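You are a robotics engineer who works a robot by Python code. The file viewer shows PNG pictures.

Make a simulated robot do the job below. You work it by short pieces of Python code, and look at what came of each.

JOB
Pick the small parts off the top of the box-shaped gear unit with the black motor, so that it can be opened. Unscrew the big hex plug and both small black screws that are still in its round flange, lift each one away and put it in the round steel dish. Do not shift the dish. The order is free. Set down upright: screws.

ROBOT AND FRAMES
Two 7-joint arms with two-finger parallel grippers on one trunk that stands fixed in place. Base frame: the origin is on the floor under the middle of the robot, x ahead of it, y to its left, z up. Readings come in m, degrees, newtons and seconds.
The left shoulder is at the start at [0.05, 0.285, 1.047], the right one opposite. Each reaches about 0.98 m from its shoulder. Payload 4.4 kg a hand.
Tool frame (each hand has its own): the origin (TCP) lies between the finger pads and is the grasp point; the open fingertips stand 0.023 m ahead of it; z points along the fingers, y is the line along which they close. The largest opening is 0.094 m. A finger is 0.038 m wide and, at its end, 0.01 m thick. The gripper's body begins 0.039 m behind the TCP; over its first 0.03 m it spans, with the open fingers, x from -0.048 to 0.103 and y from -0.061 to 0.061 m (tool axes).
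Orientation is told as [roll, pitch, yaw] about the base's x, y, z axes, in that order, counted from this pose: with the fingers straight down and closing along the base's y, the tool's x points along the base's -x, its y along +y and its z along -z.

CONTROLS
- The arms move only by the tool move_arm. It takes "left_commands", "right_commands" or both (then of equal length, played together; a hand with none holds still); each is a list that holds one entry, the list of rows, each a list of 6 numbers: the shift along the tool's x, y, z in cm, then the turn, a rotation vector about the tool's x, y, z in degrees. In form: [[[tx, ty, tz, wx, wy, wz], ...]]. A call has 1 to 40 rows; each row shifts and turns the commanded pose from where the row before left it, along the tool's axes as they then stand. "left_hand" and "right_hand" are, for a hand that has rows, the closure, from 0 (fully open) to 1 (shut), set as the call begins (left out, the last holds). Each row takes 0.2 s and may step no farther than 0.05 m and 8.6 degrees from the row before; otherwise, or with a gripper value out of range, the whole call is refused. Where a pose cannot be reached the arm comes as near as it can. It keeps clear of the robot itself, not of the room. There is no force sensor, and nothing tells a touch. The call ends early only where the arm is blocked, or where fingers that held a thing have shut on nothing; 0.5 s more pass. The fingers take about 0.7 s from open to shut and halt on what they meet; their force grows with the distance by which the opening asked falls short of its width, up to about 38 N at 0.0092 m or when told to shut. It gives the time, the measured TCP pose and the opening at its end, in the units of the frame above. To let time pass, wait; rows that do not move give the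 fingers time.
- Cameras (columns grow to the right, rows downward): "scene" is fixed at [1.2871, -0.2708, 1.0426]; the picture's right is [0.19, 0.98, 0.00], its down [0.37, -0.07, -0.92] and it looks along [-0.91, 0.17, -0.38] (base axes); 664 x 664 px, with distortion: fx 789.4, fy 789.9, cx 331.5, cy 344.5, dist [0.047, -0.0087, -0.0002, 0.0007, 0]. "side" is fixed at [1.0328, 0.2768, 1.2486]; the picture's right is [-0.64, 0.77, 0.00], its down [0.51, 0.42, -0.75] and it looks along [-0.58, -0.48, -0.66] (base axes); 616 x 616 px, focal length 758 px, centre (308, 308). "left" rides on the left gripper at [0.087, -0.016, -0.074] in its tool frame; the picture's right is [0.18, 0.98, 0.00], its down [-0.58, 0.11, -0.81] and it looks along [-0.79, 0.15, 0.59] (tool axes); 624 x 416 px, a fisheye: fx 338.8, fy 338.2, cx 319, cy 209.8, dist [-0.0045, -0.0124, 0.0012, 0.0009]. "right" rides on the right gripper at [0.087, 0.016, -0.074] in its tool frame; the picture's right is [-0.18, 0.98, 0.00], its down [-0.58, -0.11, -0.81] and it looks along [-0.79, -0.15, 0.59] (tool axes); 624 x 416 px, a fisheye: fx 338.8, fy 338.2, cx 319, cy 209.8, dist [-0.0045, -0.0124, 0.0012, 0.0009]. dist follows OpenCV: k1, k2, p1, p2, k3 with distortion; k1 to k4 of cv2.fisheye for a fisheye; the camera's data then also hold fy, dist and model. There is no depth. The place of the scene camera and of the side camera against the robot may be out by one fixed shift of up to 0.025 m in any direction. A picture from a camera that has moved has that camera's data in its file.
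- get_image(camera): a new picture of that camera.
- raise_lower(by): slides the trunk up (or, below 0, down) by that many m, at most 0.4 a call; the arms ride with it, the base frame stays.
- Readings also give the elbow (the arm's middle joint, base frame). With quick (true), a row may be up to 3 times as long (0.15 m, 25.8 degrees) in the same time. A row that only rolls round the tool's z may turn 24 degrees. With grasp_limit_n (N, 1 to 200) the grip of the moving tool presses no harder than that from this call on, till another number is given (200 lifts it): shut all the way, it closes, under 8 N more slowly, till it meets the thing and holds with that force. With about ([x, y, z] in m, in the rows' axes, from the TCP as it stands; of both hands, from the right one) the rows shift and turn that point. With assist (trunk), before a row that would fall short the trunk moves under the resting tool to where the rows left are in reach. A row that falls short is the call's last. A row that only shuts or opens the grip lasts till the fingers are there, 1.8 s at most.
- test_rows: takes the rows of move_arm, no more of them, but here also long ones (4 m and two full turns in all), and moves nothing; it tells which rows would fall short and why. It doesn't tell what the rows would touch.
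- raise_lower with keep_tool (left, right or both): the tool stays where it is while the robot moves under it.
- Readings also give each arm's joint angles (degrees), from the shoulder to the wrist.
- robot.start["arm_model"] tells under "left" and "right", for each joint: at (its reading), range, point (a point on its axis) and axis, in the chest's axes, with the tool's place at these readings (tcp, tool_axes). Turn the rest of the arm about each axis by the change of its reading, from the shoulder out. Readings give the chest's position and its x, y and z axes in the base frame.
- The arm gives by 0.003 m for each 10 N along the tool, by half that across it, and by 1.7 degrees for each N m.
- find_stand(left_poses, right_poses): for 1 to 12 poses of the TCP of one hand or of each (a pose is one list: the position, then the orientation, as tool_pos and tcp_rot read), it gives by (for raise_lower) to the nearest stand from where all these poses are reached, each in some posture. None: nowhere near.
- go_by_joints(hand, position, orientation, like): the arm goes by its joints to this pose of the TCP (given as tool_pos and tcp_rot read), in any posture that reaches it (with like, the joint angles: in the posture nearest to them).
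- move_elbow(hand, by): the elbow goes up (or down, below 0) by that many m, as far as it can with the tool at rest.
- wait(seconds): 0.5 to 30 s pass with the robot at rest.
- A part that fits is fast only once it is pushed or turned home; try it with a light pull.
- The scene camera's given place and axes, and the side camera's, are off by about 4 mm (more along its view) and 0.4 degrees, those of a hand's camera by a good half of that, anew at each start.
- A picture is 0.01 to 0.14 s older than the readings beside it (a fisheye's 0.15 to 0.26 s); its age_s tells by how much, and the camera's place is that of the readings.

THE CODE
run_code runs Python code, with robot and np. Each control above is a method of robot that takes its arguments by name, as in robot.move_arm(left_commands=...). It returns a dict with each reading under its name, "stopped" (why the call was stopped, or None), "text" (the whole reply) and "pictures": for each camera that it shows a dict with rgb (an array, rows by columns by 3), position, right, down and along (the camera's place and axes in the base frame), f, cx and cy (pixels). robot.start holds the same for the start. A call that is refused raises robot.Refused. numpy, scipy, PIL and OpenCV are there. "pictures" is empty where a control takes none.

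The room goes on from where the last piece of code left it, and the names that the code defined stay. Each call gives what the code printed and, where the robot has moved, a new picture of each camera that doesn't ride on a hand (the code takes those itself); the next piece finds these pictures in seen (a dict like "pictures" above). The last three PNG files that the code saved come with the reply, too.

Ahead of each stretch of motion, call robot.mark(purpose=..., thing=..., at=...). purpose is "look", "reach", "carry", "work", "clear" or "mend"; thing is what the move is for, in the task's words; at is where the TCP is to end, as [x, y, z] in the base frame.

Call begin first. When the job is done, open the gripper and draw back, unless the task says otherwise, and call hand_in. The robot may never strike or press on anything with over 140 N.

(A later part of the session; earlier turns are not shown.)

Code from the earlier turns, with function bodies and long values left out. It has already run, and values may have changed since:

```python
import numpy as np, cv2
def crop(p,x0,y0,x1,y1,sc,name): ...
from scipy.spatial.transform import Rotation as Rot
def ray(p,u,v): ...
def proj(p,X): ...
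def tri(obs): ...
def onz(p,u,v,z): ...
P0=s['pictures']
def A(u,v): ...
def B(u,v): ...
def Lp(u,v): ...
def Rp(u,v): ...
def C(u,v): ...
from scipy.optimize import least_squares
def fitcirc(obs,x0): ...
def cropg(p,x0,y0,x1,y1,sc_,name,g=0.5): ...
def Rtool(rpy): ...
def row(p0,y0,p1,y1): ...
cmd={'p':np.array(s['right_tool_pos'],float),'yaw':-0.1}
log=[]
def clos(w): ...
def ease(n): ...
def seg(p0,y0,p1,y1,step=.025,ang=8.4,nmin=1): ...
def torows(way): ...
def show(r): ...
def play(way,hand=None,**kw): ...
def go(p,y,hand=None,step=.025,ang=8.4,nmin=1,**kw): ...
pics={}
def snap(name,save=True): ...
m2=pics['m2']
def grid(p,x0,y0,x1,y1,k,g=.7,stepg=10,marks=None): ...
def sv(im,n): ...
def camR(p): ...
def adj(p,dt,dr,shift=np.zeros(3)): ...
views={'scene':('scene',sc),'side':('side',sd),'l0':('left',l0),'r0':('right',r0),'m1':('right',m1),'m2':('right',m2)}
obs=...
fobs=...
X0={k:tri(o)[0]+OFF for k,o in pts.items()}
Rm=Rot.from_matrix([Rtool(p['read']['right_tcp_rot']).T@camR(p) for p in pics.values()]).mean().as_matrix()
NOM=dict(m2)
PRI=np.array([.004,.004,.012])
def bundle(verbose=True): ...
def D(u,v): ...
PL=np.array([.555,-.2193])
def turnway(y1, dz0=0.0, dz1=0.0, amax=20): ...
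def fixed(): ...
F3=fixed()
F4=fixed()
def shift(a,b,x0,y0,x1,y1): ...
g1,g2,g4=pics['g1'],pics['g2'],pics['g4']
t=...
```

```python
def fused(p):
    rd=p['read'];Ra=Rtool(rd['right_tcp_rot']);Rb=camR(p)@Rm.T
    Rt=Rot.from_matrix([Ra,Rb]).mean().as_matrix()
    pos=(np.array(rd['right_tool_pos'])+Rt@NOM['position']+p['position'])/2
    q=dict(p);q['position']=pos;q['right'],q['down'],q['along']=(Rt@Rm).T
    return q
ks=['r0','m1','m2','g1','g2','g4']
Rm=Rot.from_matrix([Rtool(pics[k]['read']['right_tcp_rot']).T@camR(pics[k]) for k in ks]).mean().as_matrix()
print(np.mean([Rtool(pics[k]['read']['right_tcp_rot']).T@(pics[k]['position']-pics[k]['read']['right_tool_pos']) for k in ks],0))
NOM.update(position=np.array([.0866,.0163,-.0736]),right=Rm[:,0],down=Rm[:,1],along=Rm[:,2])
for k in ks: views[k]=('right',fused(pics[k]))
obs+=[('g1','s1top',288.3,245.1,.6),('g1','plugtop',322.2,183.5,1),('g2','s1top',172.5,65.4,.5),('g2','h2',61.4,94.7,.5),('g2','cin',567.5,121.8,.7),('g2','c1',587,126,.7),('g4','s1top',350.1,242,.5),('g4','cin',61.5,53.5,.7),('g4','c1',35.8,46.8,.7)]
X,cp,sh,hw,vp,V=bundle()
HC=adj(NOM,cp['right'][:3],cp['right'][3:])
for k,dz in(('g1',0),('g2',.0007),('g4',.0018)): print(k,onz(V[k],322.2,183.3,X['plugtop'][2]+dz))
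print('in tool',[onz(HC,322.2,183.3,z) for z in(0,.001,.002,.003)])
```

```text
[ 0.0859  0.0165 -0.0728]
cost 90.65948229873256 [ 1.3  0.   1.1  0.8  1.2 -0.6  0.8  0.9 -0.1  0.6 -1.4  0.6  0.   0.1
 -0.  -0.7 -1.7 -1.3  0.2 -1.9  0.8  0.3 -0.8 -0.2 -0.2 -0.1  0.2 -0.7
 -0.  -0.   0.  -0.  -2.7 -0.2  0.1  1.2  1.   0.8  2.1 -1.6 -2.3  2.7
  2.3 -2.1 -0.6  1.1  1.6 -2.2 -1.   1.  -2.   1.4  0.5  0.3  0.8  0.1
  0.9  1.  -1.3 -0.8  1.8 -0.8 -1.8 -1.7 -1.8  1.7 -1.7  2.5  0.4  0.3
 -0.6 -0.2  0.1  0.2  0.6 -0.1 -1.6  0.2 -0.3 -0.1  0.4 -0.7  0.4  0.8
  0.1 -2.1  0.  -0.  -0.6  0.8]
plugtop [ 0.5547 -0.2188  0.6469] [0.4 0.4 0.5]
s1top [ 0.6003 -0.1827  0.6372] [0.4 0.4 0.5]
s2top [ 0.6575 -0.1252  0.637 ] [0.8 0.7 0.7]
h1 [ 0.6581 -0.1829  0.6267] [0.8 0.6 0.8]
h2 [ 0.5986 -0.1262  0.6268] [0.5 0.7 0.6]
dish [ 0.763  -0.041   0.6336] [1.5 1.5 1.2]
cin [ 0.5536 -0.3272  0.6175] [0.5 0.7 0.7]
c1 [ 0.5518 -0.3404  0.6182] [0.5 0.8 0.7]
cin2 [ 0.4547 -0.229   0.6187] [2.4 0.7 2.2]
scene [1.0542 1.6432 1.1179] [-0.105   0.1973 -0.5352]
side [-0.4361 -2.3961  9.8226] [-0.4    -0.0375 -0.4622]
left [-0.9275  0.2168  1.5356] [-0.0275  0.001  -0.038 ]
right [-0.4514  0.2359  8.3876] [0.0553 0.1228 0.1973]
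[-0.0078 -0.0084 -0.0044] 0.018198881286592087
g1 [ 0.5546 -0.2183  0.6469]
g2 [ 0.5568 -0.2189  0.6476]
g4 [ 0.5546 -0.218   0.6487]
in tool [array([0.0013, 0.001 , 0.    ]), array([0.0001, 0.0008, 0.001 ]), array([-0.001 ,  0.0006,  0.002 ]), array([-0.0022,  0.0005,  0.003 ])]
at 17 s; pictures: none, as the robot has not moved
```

```python
def adj2(p,d,shift=np.zeros(3)):
    q=adj(p,d[:3],d[3:6],shift)
    if len(d)>6:
        q['fy']=p.get('fy',p['f'])*(1+d[6]);q['f']=p['f']*(1+d[6]);q['cx']=p['cx']+d[7]*1000;q['cy']=p['cy']+d[8]*1000
    return q
def bundle(verbose=True):
    names=list(X0);cams=['scene','side','left','right'];hv=[v for v in views if views[v][0] in('left','right')]
    def unpack(x):
        i=0;X={n:x[3*j:3*j+3] for j,n in enumerate(names)};i=3*len(names)
        cp={c:x[i+9*j:i+9*j+9] for j,c in enumerate(cams)};i+=36
        sh=x[i:i+3];i+=3;hw=x[i];i+=1
        vp={v:x[i+6*j:i+6*j+6] for j,v in enumerate(hv)}
        V={}
        for v,(c,p) in views.items():
            d=cp[c]+(np.r_[vp[v],0,0,0] if v in vp else 0)
            V[v]=adj2(p,d,sh if c in('scene','side') else np.zeros(3))
        return X,cp,sh,hw,vp,V
    def f(x):
        X,cp,sh,hw,vp,V=unpack(x);res=[]
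        for v,n,u,w,sg in obs: res+=list((proj(V[v],X[n])[0]-[u,w])/sg)
        for v,rd,sx,sy,u,w,sg in fobs:
            loc=np.array([sx*hw,sy*rd['right_grip_width']/2,.023])
            if views[v][0]=='right': uv=proj(adj2(NOM,cp['right']),loc)[0]
            else: uv=proj(V[v],np.array(rd['right_tool_pos'])+Rtool(rd['right_tcp_rot'])@loc)[0]
            res+=list((uv-[u,w])/sg)
        for c in cams:
            k=1 if c in('scene','side') else .55
            res+=list(cp[c][:3]/(k*PRI))+list(cp[c][3:6]/(k*np.radians(.4)))+list(cp[c][6:]/[.015,.002,.002])
        res+=list(sh/.012)+[(hw-.018)/.001]
        for v in vp: res+=list(vp[v][:3]/.0006)+list(vp[v][3:]/np.radians(.12))
        return np.array(res)
    x0=np.r_[np.concatenate([X0[n] for n in names]),np.zeros(39),.018,np.zeros(6*len(hv))]
    rr=least_squares(f,x0,x_scale=1e-3);out=unpack(rr.x);sdv=np.sqrt(np.diag(np.linalg.inv(rr.jac.T@rr.jac)))
    if verbose:
        print('cost',rr.cost,np.round(rr.fun[:2*len(obs)+2*len(fobs)],1))
        for j,n in enumerate(names): print(n,out[0][n],np.round(sdv[3*j:3*j+3]*1000,1))
        for c in cams: print(c,out[1][c][:3]*1000,np.degrees(out[1][c][3:6]),out[1][c][6:]*[100,1000,1000])
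        print(out[2],out[3])
    return out
X,cp,sh,hw,vp,V=bundle()
HC=adj2(NOM,cp['right'])
for v in vp: print(v,vp[v][:3]*1000,np.degrees(vp[v][3:]))
for k,dz in(('g1',0),('g2',.0007),('g4',.0018)): print(k,onz(V[k],322.2,183.3,X['plugtop'][2]+dz))
print('in tool',[onz(HC,322.2,183.3,z) for z in(0,.001,.002,.003)])
```

```text
cost 78.84111479143947 [ 1.3 -0.   1.2  0.8  0.8 -0.7  0.7  0.7 -0.2  0.6 -1.3  0.4 -0.1  0.3
 -0.1 -0.6 -1.5 -0.9  0.2 -1.6  0.6  0.1 -0.7 -0.1  0.2 -0.  -0.  -0.2
 -0.7 -0.1  0.3 -0.3 -2.4 -0.4  0.   1.   1.2  0.6  1.8 -1.3 -2.   2.5
  1.9 -2.  -0.5  1.1  1.4 -2.  -1.1  0.9 -1.7  1.1  0.7  0.3  1.   0.2
  0.9  0.8 -1.2 -0.6  1.4 -0.8 -1.5 -1.4 -1.5  1.5 -1.4  2.2  0.4  0.3
 -0.6 -0.2  0.1  0.1  0.2  0.  -1.   0.1 -0.3 -0.3  0.3 -0.6  0.3  0.7
  0.1 -2.1 -0.1  0.1 -0.6  0.9]
plugtop [ 0.5545 -0.2188  0.6468] [0.4 0.4 0.5]
s1top [ 0.6001 -0.1829  0.6373] [0.5 0.5 0.5]
s2top [ 0.6577 -0.1252  0.6374] [0.9 0.8 0.7]
h1 [ 0.6582 -0.183   0.6269] [0.9 0.7 0.8]
h2 [ 0.5988 -0.1261  0.6269] [0.6 0.8 0.6]
dish [ 0.7631 -0.0406  0.6343] [1.6 1.6 1.3]
cin [ 0.5533 -0.327   0.6176] [0.5 0.8 0.7]
c1 [ 0.5515 -0.3404  0.6182] [0.6 0.8 0.7]
cin2 [ 0.4528 -0.2287  0.6175] [2.6 0.7 2.3]
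scene [ 0.4383  1.2666 -1.0614] [-0.2477  0.1741 -0.6013] [ 0.5368 -0.8003 -0.3481]
side [-0.1112 -1.9672  6.8326] [-0.414   0.01   -0.3874] [ 0.6626 -0.1332 -0.825 ]
left [-0.961   0.1275 -0.8482] [-0.0107 -0.0258 -0.0263] [ 0.6304  0.3759 -0.1716]
right [-0.0086 -0.5687 10.8501] [-0.0322  0.0193  0.1704] [-1.3839  0.7218 -1.336 ]
[-0.0063 -0.0087 -0.0014] 0.01808471403263696
l0 [-0.0715  0.0095 -0.007 ] [-0.0032 -0.0077 -0.0078]
r0 [-0.1508 -0.2361  0.0663] [ 0.043  -0.062  -0.0616]
m1 [ 0.149   0.1673 -0.6165] [ 0.0932  0.2317 -0.1739]
m2 [ 0.4227  0.2038 -0.0393] [-0.0222  0.2679 -0.1542]
g1 [-0.1952  0.2619 -0.0488] [-0.0529  0.0259 -0.0314]
g2 [ 0.4945 -0.7003  1.0298] [-0.0524 -0.402   0.5168]
g4 [ 0.1573  0.5217 -0.4744] [-0.0369  0.0147 -0.0302]
g1 [ 0.5543 -0.2184  0.6468]
g2 [ 0.5567 -0.2187  0.6475]
g4 [ 0.5543 -0.218   0.6486]
in tool [array([0.0015, 0.0011, 0.    ]), array([0.0004, 0.0009, 0.001 ]), array([-0.0008,  0.0007,  0.002 ]), array([-0.002 ,  0.0005,  0.003 ])]
at 17 s; pictures: none, as the robot has not moved
```

```python
for nm,box in(('scene',(400,455,595,595)),('scene',(280,470,390,515)),('scene',(130,440,200,500)),('side',(145,430,335,580)),('side',(188,360,300,425))):
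    print(nm,box,shift(P0[nm],F4[nm],*box))
sv(grid(g2,0,0,280,170,4,marks=proj(V['g2'],[X[k] for k in('s1top','s2top','h1','h2')])),'a.png')
sv(grid(m2,200,20,440,270,4,marks=proj(V['m2'],[X[k] for k in('s1top','s2top','h1','h2','plugtop')])),'b.png')
```

```text
scene (400, 455, 595, 595) [0.06 0.03 1.  ]
scene (280, 470, 390, 515) [0.21 0.2  0.93]
scene (130, 440, 200, 500) [-0.16  0.04  0.99]
side (145, 430, 335, 580) [0.03 0.01 1.  ]
side (188, 360, 300, 425) [-0.1  -2.42  0.11]
at 17 s; pictures: a.png, b.png
```

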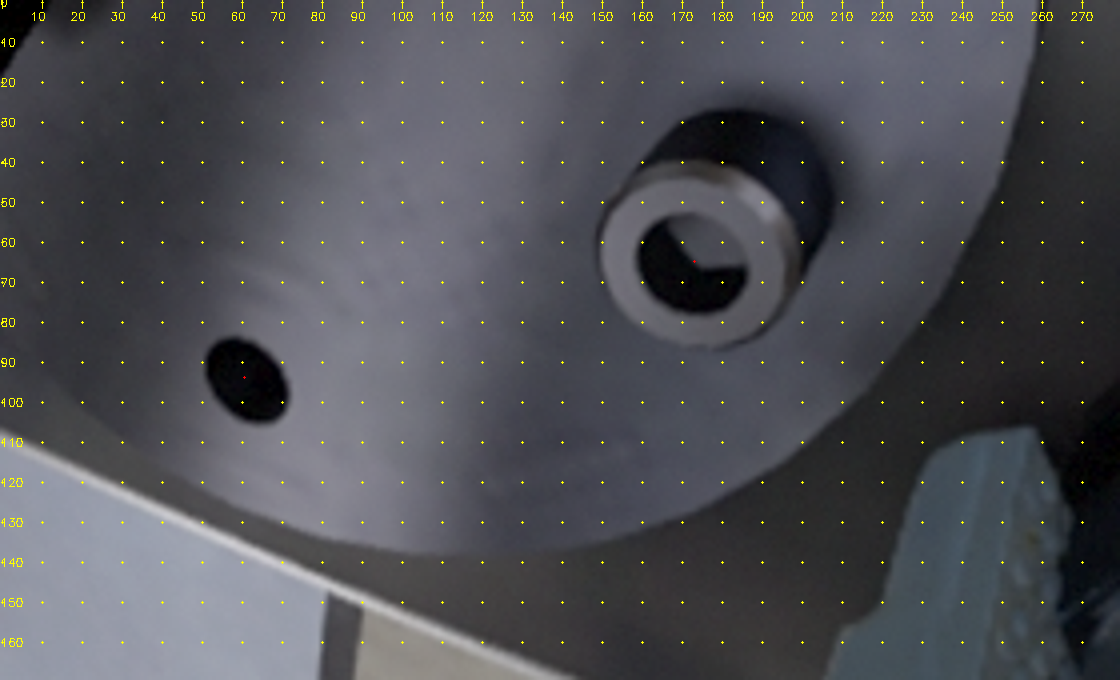

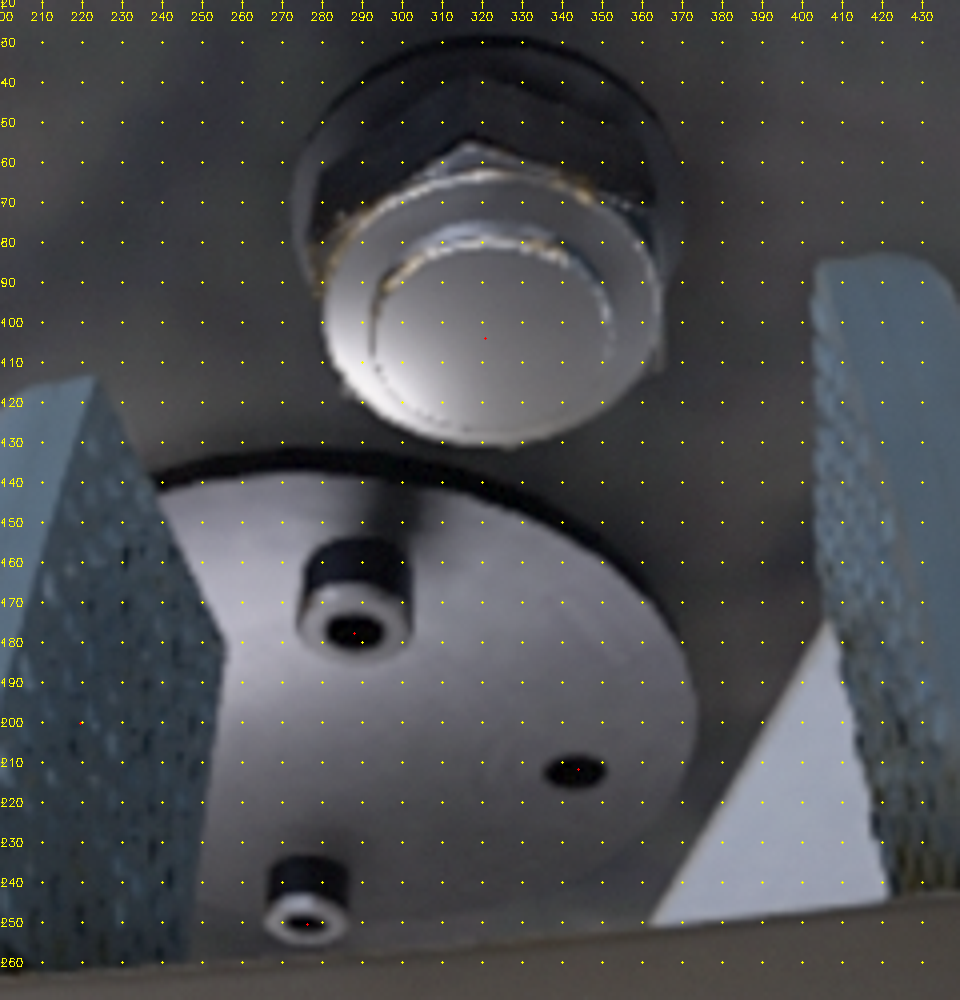

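```python
obs=[o for o in obs if o[0]!='g2'];views.pop('g2')
X,cp,sh,hw,vp,V=bundle();HC=adj2(NOM,cp['right'])
print('in tool',[onz(HC,322.2,183.3,z) for z in(0,.001,.002,.003)])
PL=(X['plugtop'][:2]+np.array([.5553,-.2185]))/2;print(PL)
def hold(hand,**kw): return play([(cmd['p'],cmd['yaw'])],hand=hand,**kw)
def turnway(y1,d0=(0,0,0),d1=(0,0,0),amax=20):
    p=cmd['p'].copy();y=cmd['yaw'];sg=np.sign(y1-y);tot=abs(y1-y)
    n=int(np.ceil((tot-16)/amax));way=[]
    p=p+d0;y+=8*sg;way.append((p,y))
    for i in range(n): y+=sg*(tot-16)/n;way.append((p,y))
    p=p+d1;way.append((p,y1))
    return way
robot.mark(purpose='work',thing='big hex plug',at=[*PL,.655])
r=hold(clos(.052))
r=play(turnway(-266,d0=np.array([*PL,.651])-cmd['p'],amax=23.9))
r=hold(1.0)
snap('g5')
if abs(r['right_grip_width']-.0348)<.001 and not r['stopped']:
    w=turnway(34,d0=(0,0,.0012),d1=(0,0,.001));w.append((w[-1][0]+[0,0,.003],34))
    r=play(w)
    F5=fixed();snap('g6')
    print('scene hand shift px',shift(F3['scene'],F5['scene'],215,350,290,400))
    sv(np.hstack([grid(pics['g5'],240,70,400,220,4),grid(pics['g6'],240,70,400,220,4)]),'a.png')
    sv(np.hstack([grid(F3['scene'],205,380,305,480,6),grid(F5['scene'],205,380,305,480,6)]),'b.png')
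```

```text
cost 11.439509706661262 [ 0.2 -0.   0.1  0.3 -0.2 -0.3  0.1  0.6 -0.2  0.4 -0.4  0.3 -0.2  0.2
  0.1 -0.4  0.   0.2 -0.1 -0.1  0.4  0.2 -0.4 -0.2  0.1  0.   0.5 -0.1
 -0.9 -0.2  0.3 -0.4 -0.5 -0.   0.4 -0.2  0.3  0.2  0.1  0.1 -0.3  0.5
  0.4 -0.   0.8  0.2  0.1 -0.4  0.   0.4  0.3 -0.6  0.2  0.1  0.4  0.1
 -0.2  0.  -0.  -0.1 -0.1  0.2 -0.   0.  -0.2 -0.2  1.  -0.6 -0.8  0.5
 -0.2 -0.   0.2 -0.6 -0.1  0.5 -0.7 -2.2 -0.3 -0.1 -0.7  0.8]
plugtop [ 0.5543 -0.2192  0.6469] [0.4 0.4 0.6]
s1top [ 0.6002 -0.1835  0.6366] [0.6 0.5 0.6]
s2top [ 0.6579 -0.1255  0.6361] [1.  0.9 0.8]
h1 [ 0.6584 -0.1835  0.6262] [1.  0.8 0.8]
h2 [ 0.6001 -0.1257  0.6257] [0.7 0.9 0.7]
dish [ 0.7636 -0.0411  0.6314] [1.7 1.7 1.4]
cin [ 0.5518 -0.3251  0.6203] [0.6 0.8 0.9]
c1 [ 0.5502 -0.3383  0.6208] [0.6 0.9 0.8]
cin2 [ 0.4529 -0.2289  0.6185] [2.6 0.7 2.3]
scene [-0.0356  0.0691  2.3049] [-0.073   0.1766  0.0353] [ 0.6237 -0.1242 -0.1432]
side [-0.7774 -0.0386  4.3362] [-0.0283  0.2716  0.0722] [ 0.9982 -0.3931 -0.0131]
left [-0.6589  0.0836 -0.7159] [-0.0071 -0.0143 -0.0295] [ 0.516   0.2382 -0.1912]
right [-0.8368 -0.0084  8.4624] [-0.0193  0.0926 -0.0931] [ 0.1651 -1.0352  0.1892]
[-0.0001 -0.0076 -0.0041] 0.018275059145649652
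in tool [array([0.0015, 0.0009, 0.    ]), array([0.0004, 0.0007, 0.001 ]), array([-0.0008,  0.0005,  0.002 ]), array([-0.0019,  0.0003,  0.003 ])]
[ 0.5548 -0.2188]
t 17.8 pos [0.5558, -0.2213, 0.6521] rot [-0.2, 0.1, 34.2] w 0.0521 err mm [ 0.8 -2.  -1.4] yawerr 0.2 J [67.5, 41.6, -92.9, 99.8, -110.2, 75.7, -153.1] stopped None
t 21.0 pos [0.5543, -0.2207, 0.651] rot [-0.2, 0.0, 93.7] w 0.0521 err mm [-0.5 -1.9  0. ] yawerr -0.3 J [38.1, 34.5, -52.9, 99.7, -129.9, 97.2, 134.8] stopped None
t 21.7 pos [0.5555, -0.2222, 0.6506] rot [-0.3, -0.1, 93.7] w 0.035 err mm [ 0.7 -3.4 -0.4] yawerr -0.3 J [38.2, 34.5, -52.9, 99.7, -130.0, 97.0, 134.7] stopped None
t 25.5 pos [0.5521, -0.2203, 0.6534] rot [-0.1, 0.3, 33.8] w 0.035 err mm [-2.7 -1.5 -2.8] yawerr -0.2 J [67.5, 41.6, -93.0, 100.0, -110.1, 76.0, -152.4] stopped None
scene hand shift px [-0.83 -2.07  1.  ]
at 26 s; pictures: scene, side, hand.png, a.png, b.png
```

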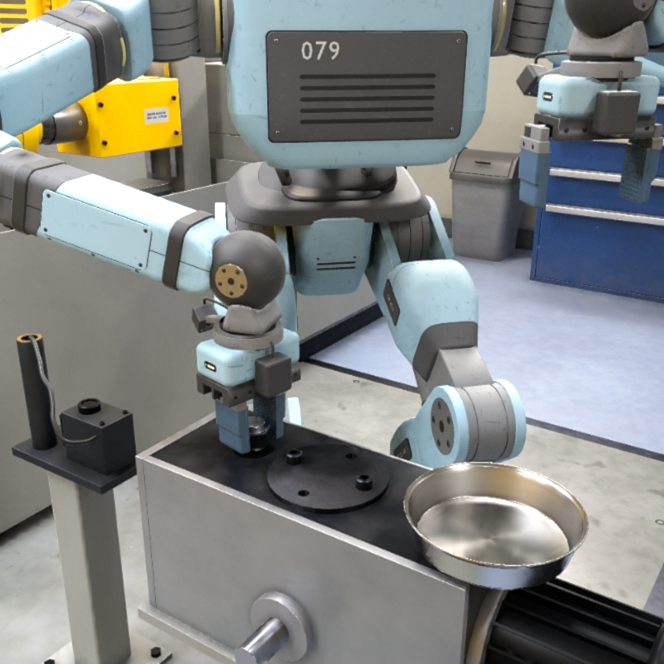

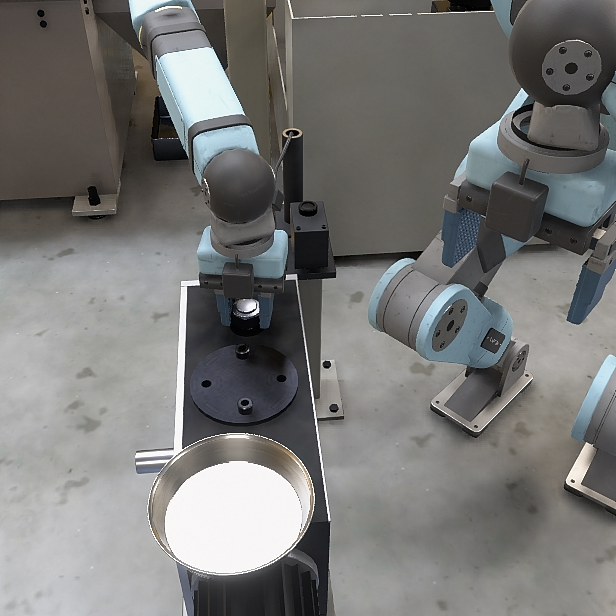

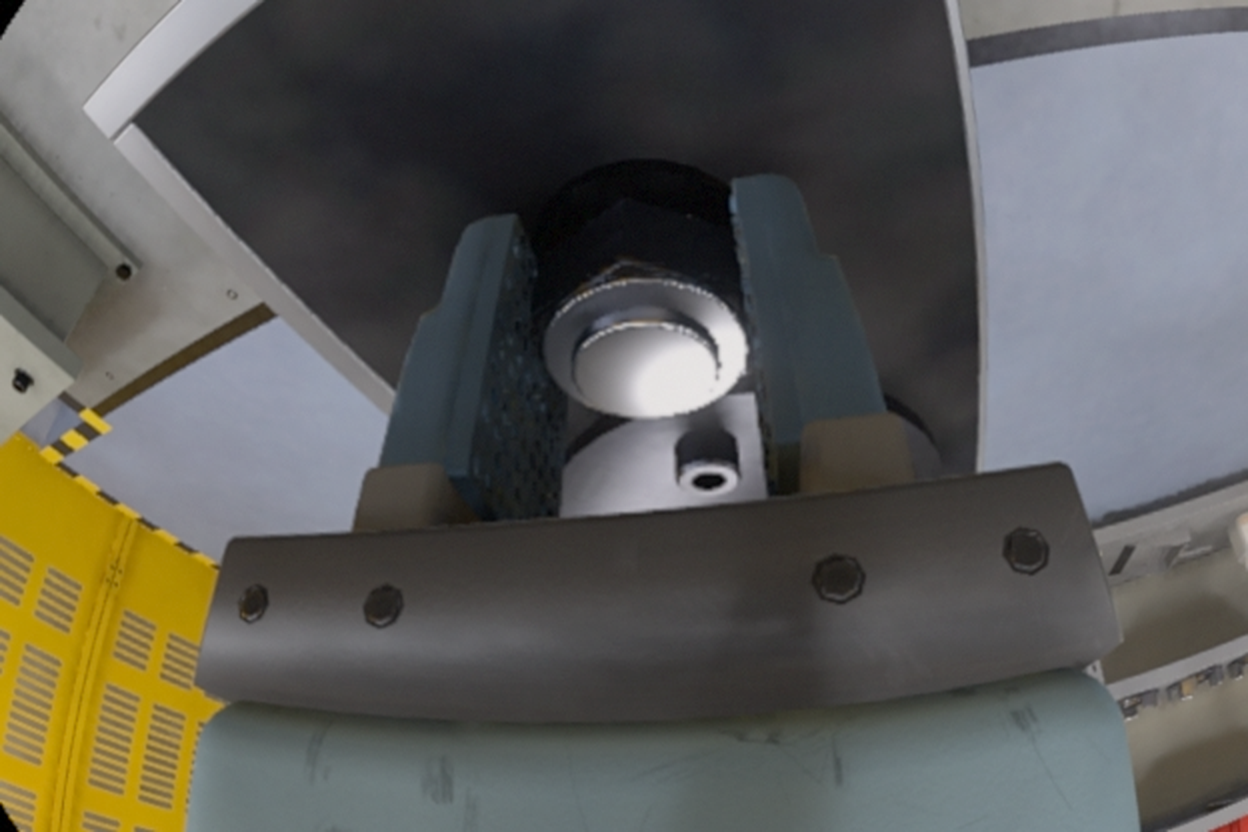

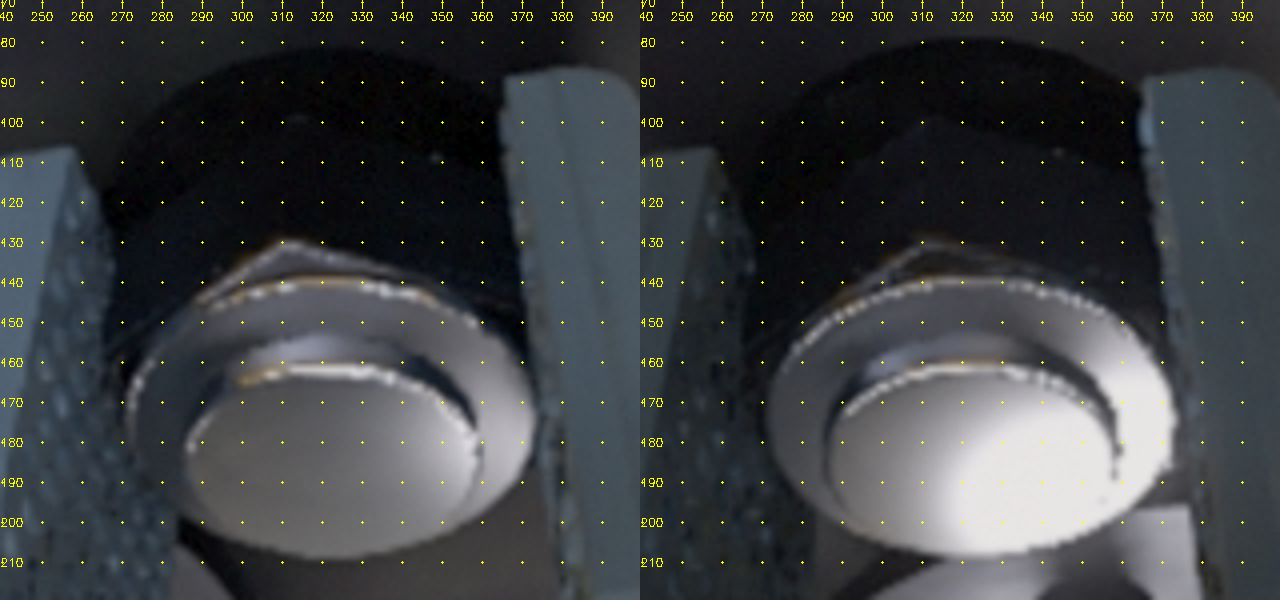

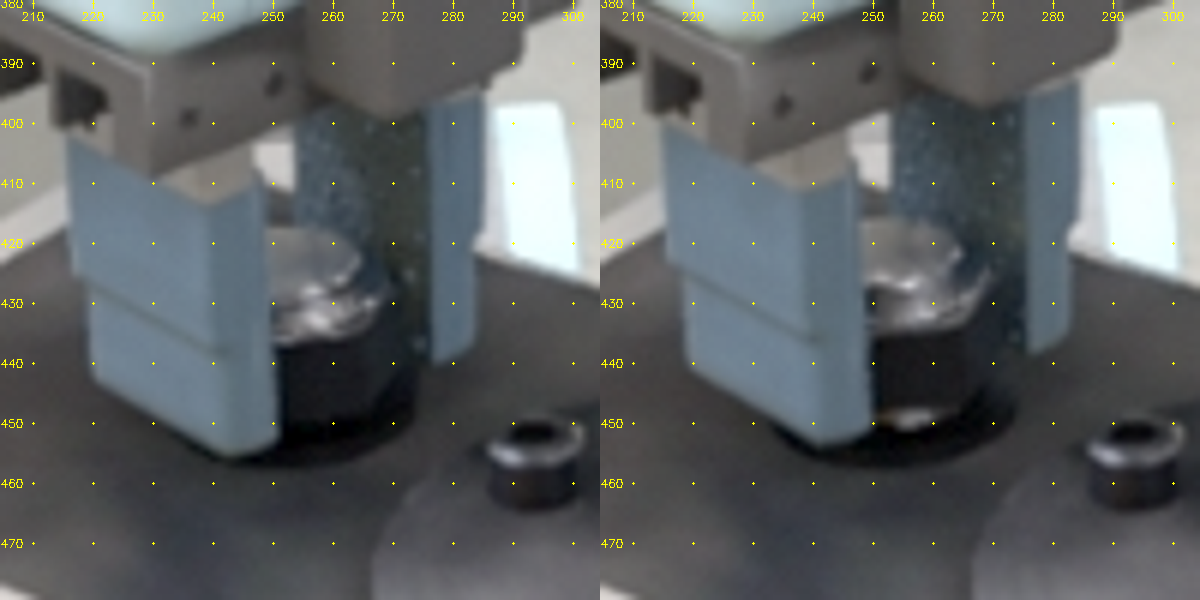

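```python
cmd['p']=cmd['p']+[0,-.0015,0]
def stroke(ax,zg,wopen,wexp,y0,y1,rise,pull=.003,tag='x'):
    r=hold(clos(wopen))
    r=play(turnway(y0,d0=np.array([*ax,zg])-cmd['p'],amax=23.9))
    if r['stopped']: return r
    r=hold(1.0)
    snap(tag+'a')
    if abs(r['right_grip_width']-wexp)>.0012 or r['stopped']: print('odd grip');return r
    w=turnway(y1,d0=(0,0,rise*.6),d1=(0,0,rise*.4));w.append((w[-1][0]+[0,0,pull],y1))
    r=play(w)
    return r
robot.mark(purpose='work',thing='big hex plug',at=[*PL,.657])
r=stroke(PL,.6527,.052,.035,-266,34,.002,tag='p3')
F6=fixed();snap('p3b')
print('scene hand shift px',shift(F5['scene'],F6['scene'],215,350,290,400))
sv(np.hstack([grid(pics['p3a'],240,70,400,220,4),grid(pics['p3b'],240,70,400,220,4)]),'a.png')
sv(np.hstack([grid(F5['scene'],205,380,305,480,6),grid(F6['scene'],205,380,305,480,6)]),'b.png')
```

```text
t 26.3 pos [0.5544, -0.2215, 0.6556] rot [0.2, 0.1, 33.8] w 0.0516 err mm [-0.4 -1.2 -0.6] yawerr -0.2 J [67.7, 41.8, -92.7, 100.0, -109.7, 75.8, -152.8] stopped None
t 29.6 pos [0.5538, -0.2203, 0.6531] rot [-0.2, -0.2, 93.8] w 0.0516 err mm [-1.  -1.5  0.4] yawerr -0.2 J [38.3, 34.4, -53.0, 99.8, -129.8, 97.1, 134.9] stopped None
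t 30.6 pos [0.5547, -0.2189, 0.6528] rot [-0.2, -0.2, 93.8] w 0.0348 err mm [-0.1 -0.1  0.1] yawerr -0.2 J [38.3, 34.4, -53.0, 99.8, -129.8, 97.1, 134.9] stopped None
t 34.5 pos [0.5541, -0.2187, 0.6539] rot [-0.2, -0.1, 34.0] w 0.0348 err mm [-0.7  0.1 -3.8] yawerr 0.0 J [67.6, 41.6, -93.0, 100.1, -110.4, 75.7, -152.4] stopped None
scene hand shift px [ 1.03 -1.19  1.  ]
at 35 s; pictures: scene, side, hand.png, a.png, b.png
```

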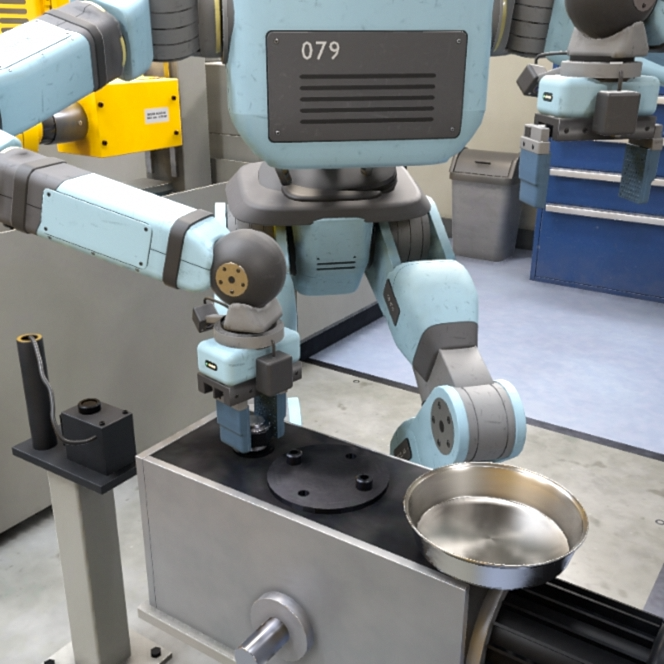

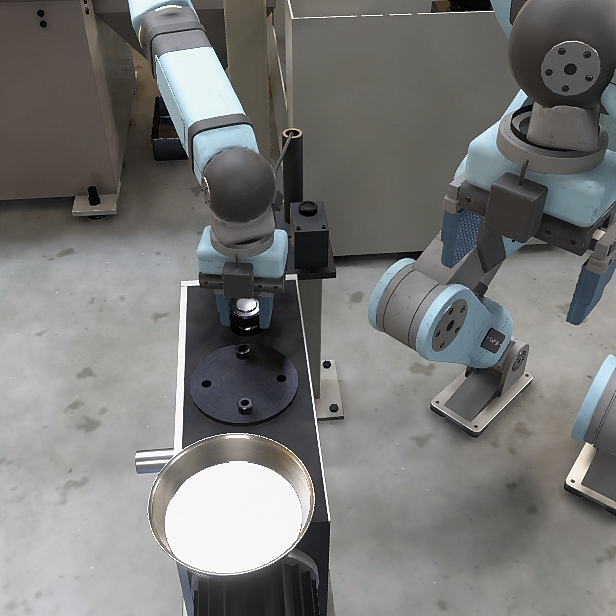

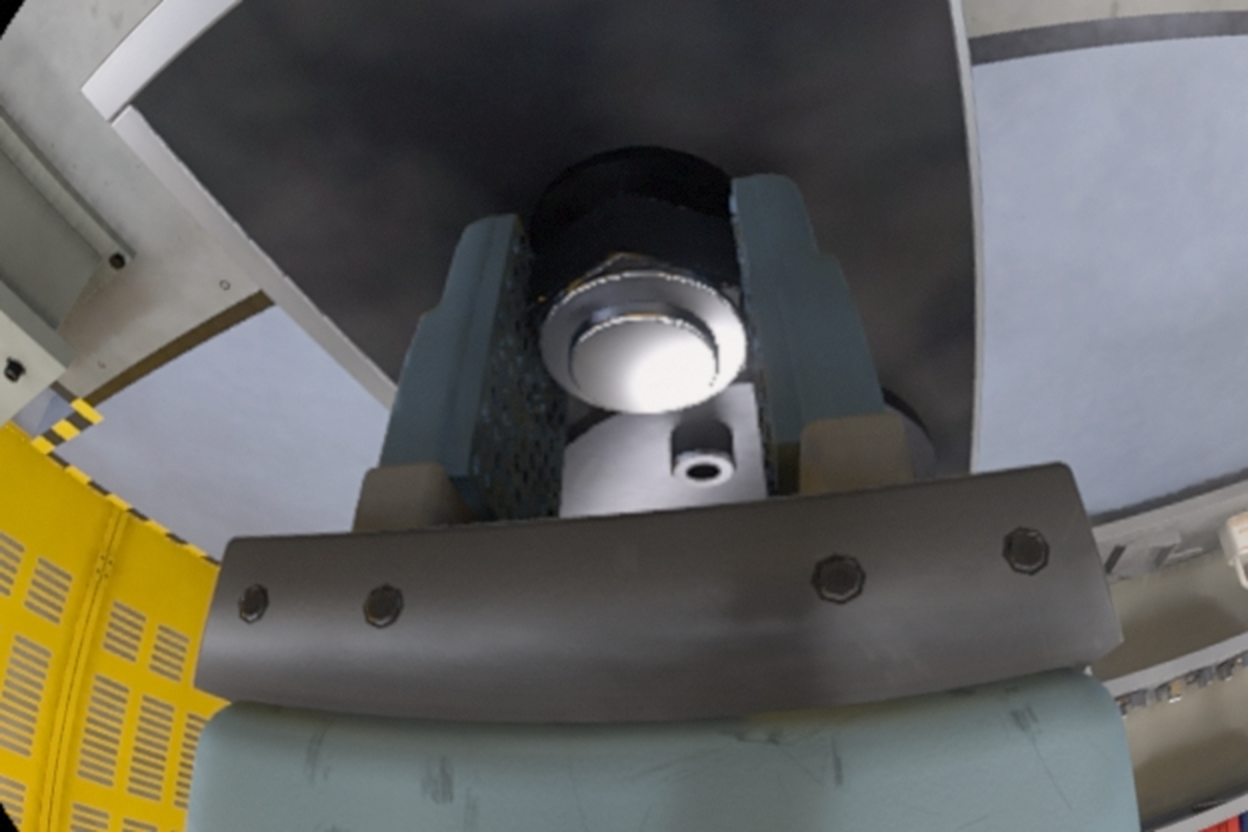

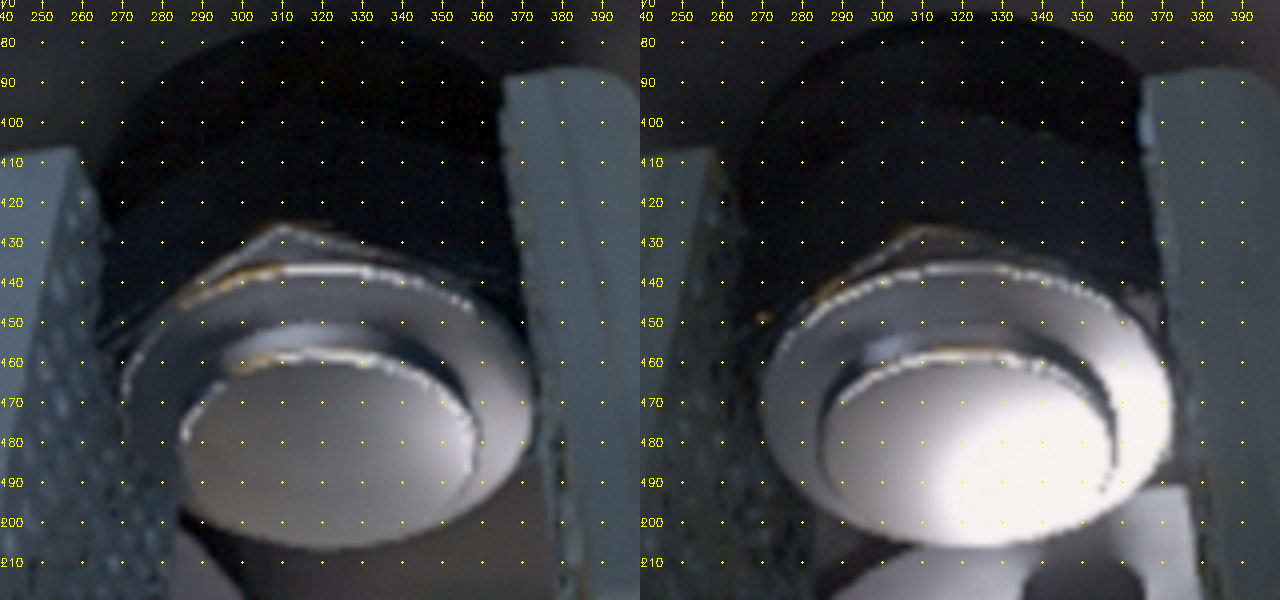

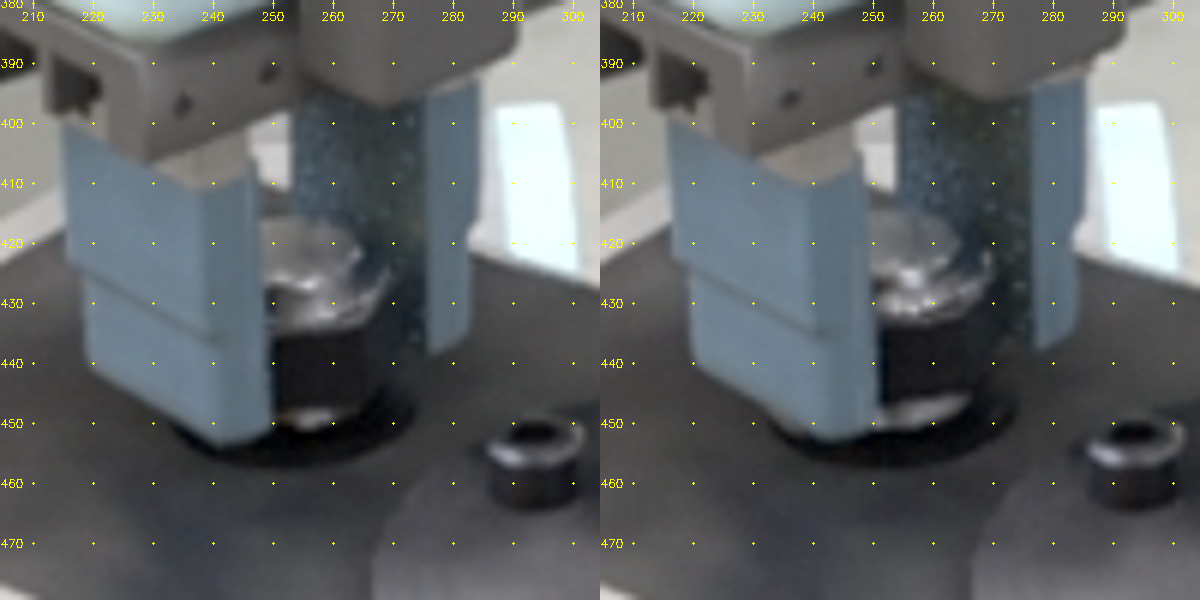

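```python
zg=.6527;Fp=F6
for i in range(2):
    zg+=.00167
    robot.mark(purpose='work',thing='big hex plug',at=[*PL,zg+.005])
    r=stroke(PL,zg,.052,.035,-266,34,.002,tag='p4')
    Fn=fixed();snap('p4b')
    d=shift(Fp['scene'],Fn['scene'],215,345,290,395);print('scene hand shift px',d)
    sv(np.hstack([grid(pics['p4a'],240,70,400,220,4),grid(pics['p4b'],240,70,400,220,4)]),'a.png')
    sv(np.hstack([grid(Fp['scene'],205,380,305,480,6),grid(Fn['scene'],205,380,305,480,6)]),'b.png')
    Fp=Fn
    if r['stopped'] or cmd['yaw']!=34 or not(-2.1<d[1]<-.9): break
```

```text
t 35.3 pos [0.555, -0.2189, 0.6567] rot [-0.2, -0.2, 34.0] w 0.0517 err mm [ 0.2 -0.1 -1. ] yawerr 0.0 J [67.9, 41.7, -92.8, 100.3, -110.1, 76.0, -152.5] stopped None
t 38.4 pos [0.555, -0.2188, 0.6541] rot [0.1, -0.3, 93.6] w 0.0517 err mm [ 0.2  0.  -0.3] yawerr -0.4 J [39.0, 34.6, -53.5, 99.8, -129.0, 97.2, 135.5] stopped None
t 39.4 pos [0.555, -0.2187, 0.6541] rot [0.0, 0.0, 93.8] w 0.0347 err mm [ 0.2  0.1 -0.3] yawerr -0.2 J [39.1, 34.5, -53.6, 99.7, -129.0, 97.3, 135.3] stopped None
t 43.8 pos [0.5544, -0.2191, 0.6598] rot [-0.2, 0.2, 33.9] w 0.0347 err mm [-0.4 -0.3  0.4] yawerr -0.1 J [68.2, 41.7, -92.9, 100.3, -109.6, 76.4, -152.5] stopped None
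scene hand shift px [-0.17 -5.49  1.  ]
at 44 s; pictures: scene, side, hand.png, a.png, b.png
```

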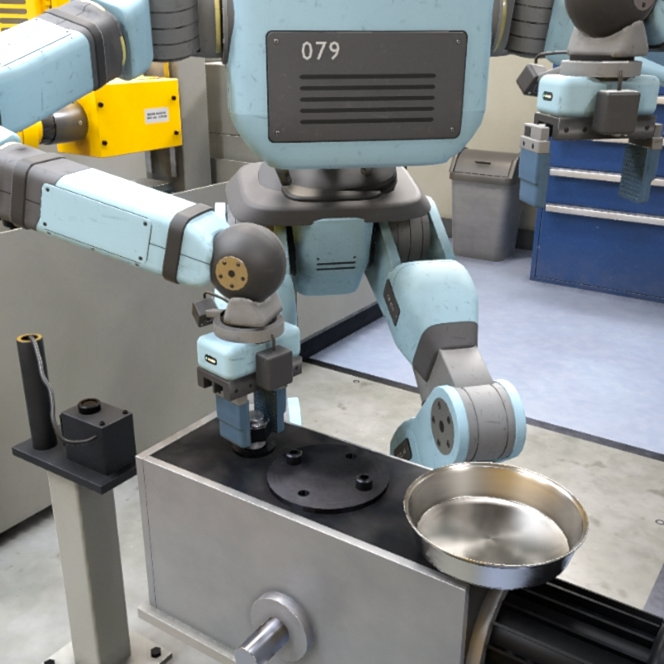

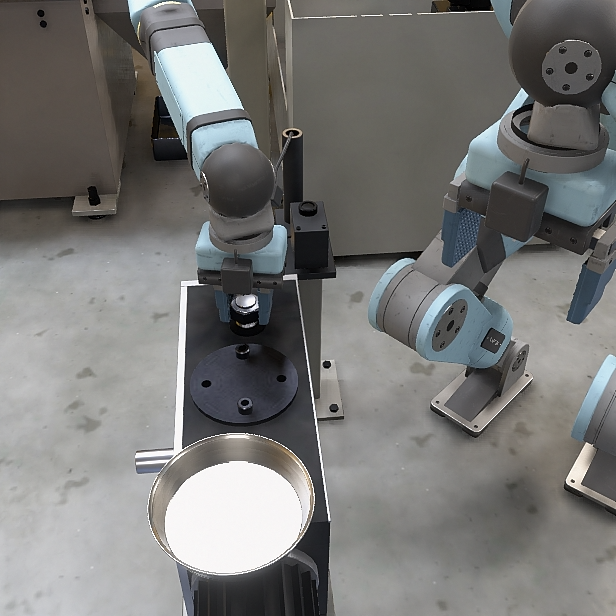

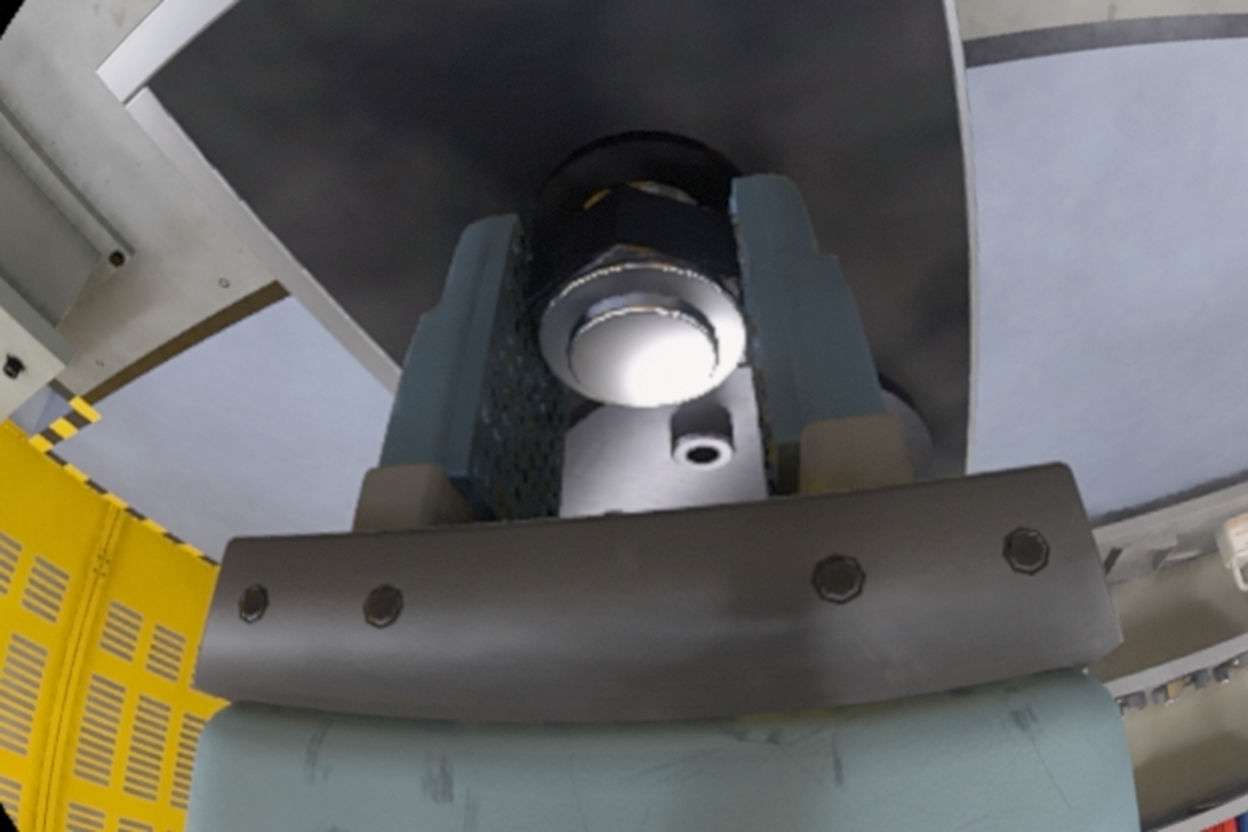

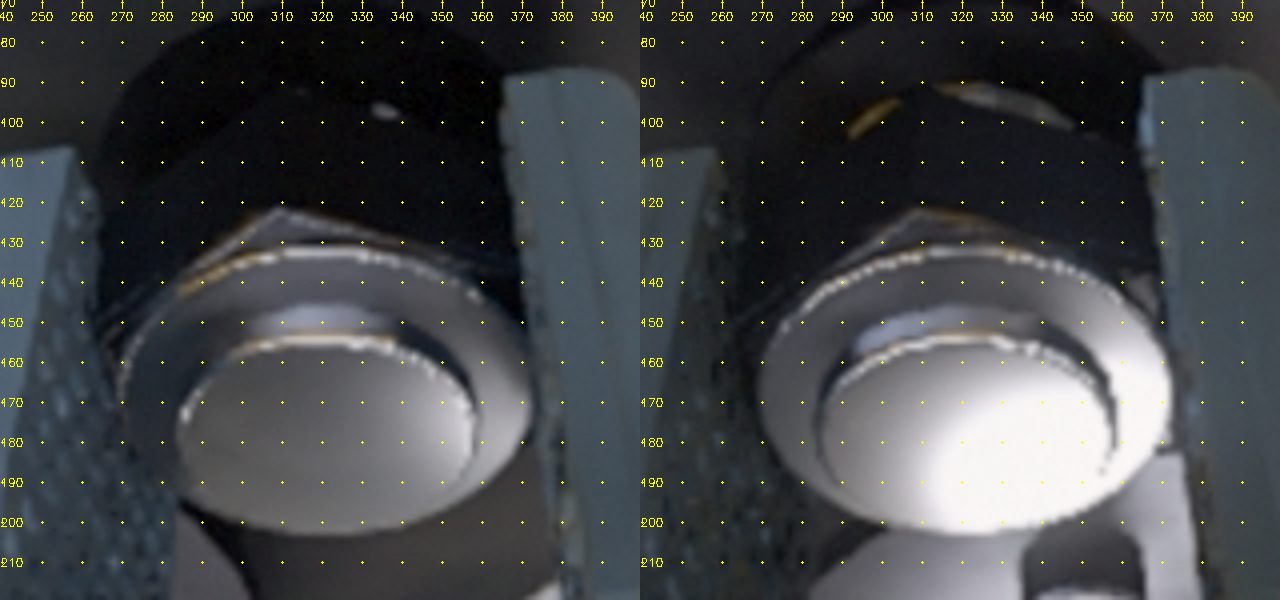

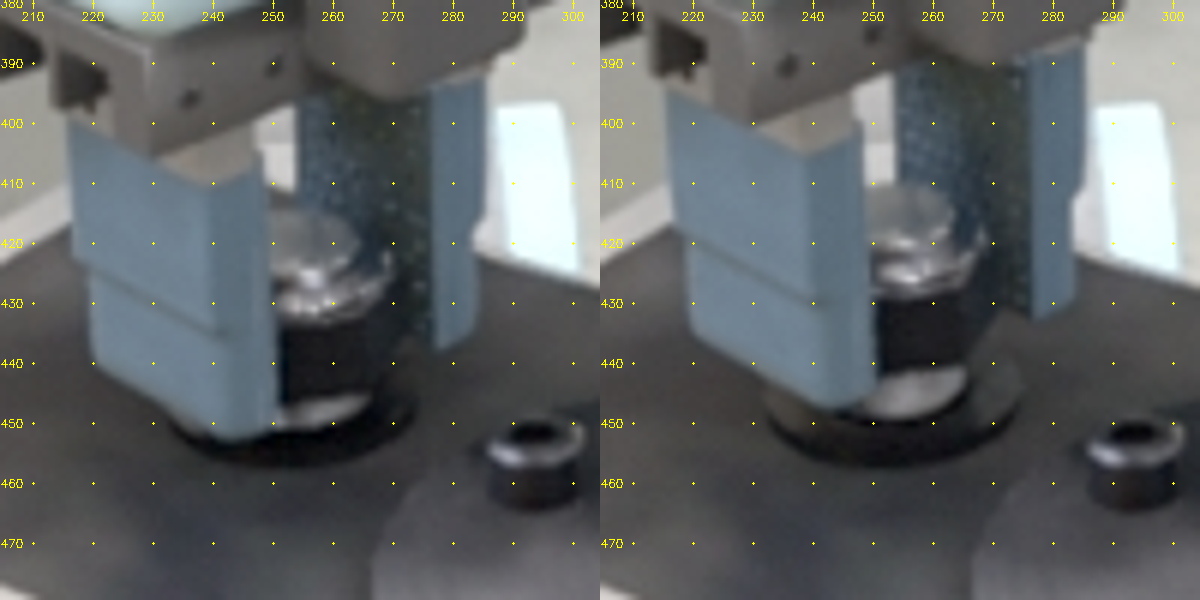

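```python
robot.mark(purpose='carry',thing='big hex plug',at=[.742,-.022,.675])
r=go([*PL,.718],34,step=.015)
F7=fixed();snap('c1')
T=cmd['p']
mk=[T+[0,0,-z] for z in(0,.01,.02,.03,.04,.05,.06)]
sv(np.hstack([grid(F7['scene'],205,340,305,470,7,marks=proj(V['scene'],mk)),grid(F7['side'],195,230,295,360,7,marks=proj(V['side'],mk))]),'a.png')
```

```text
t 46.0 pos [0.5569, -0.218, 0.7186] rot [-0.2, 0.2, 33.9] w 0.0347 err mm [2.1 0.8 0.6] yawerr -0.1 J [72.3, 43.1, -90.5, 104.0, -105.8, 81.2, -151.7] stopped None
at 46 s; pictures: scene, side, hand.png, a.png
```

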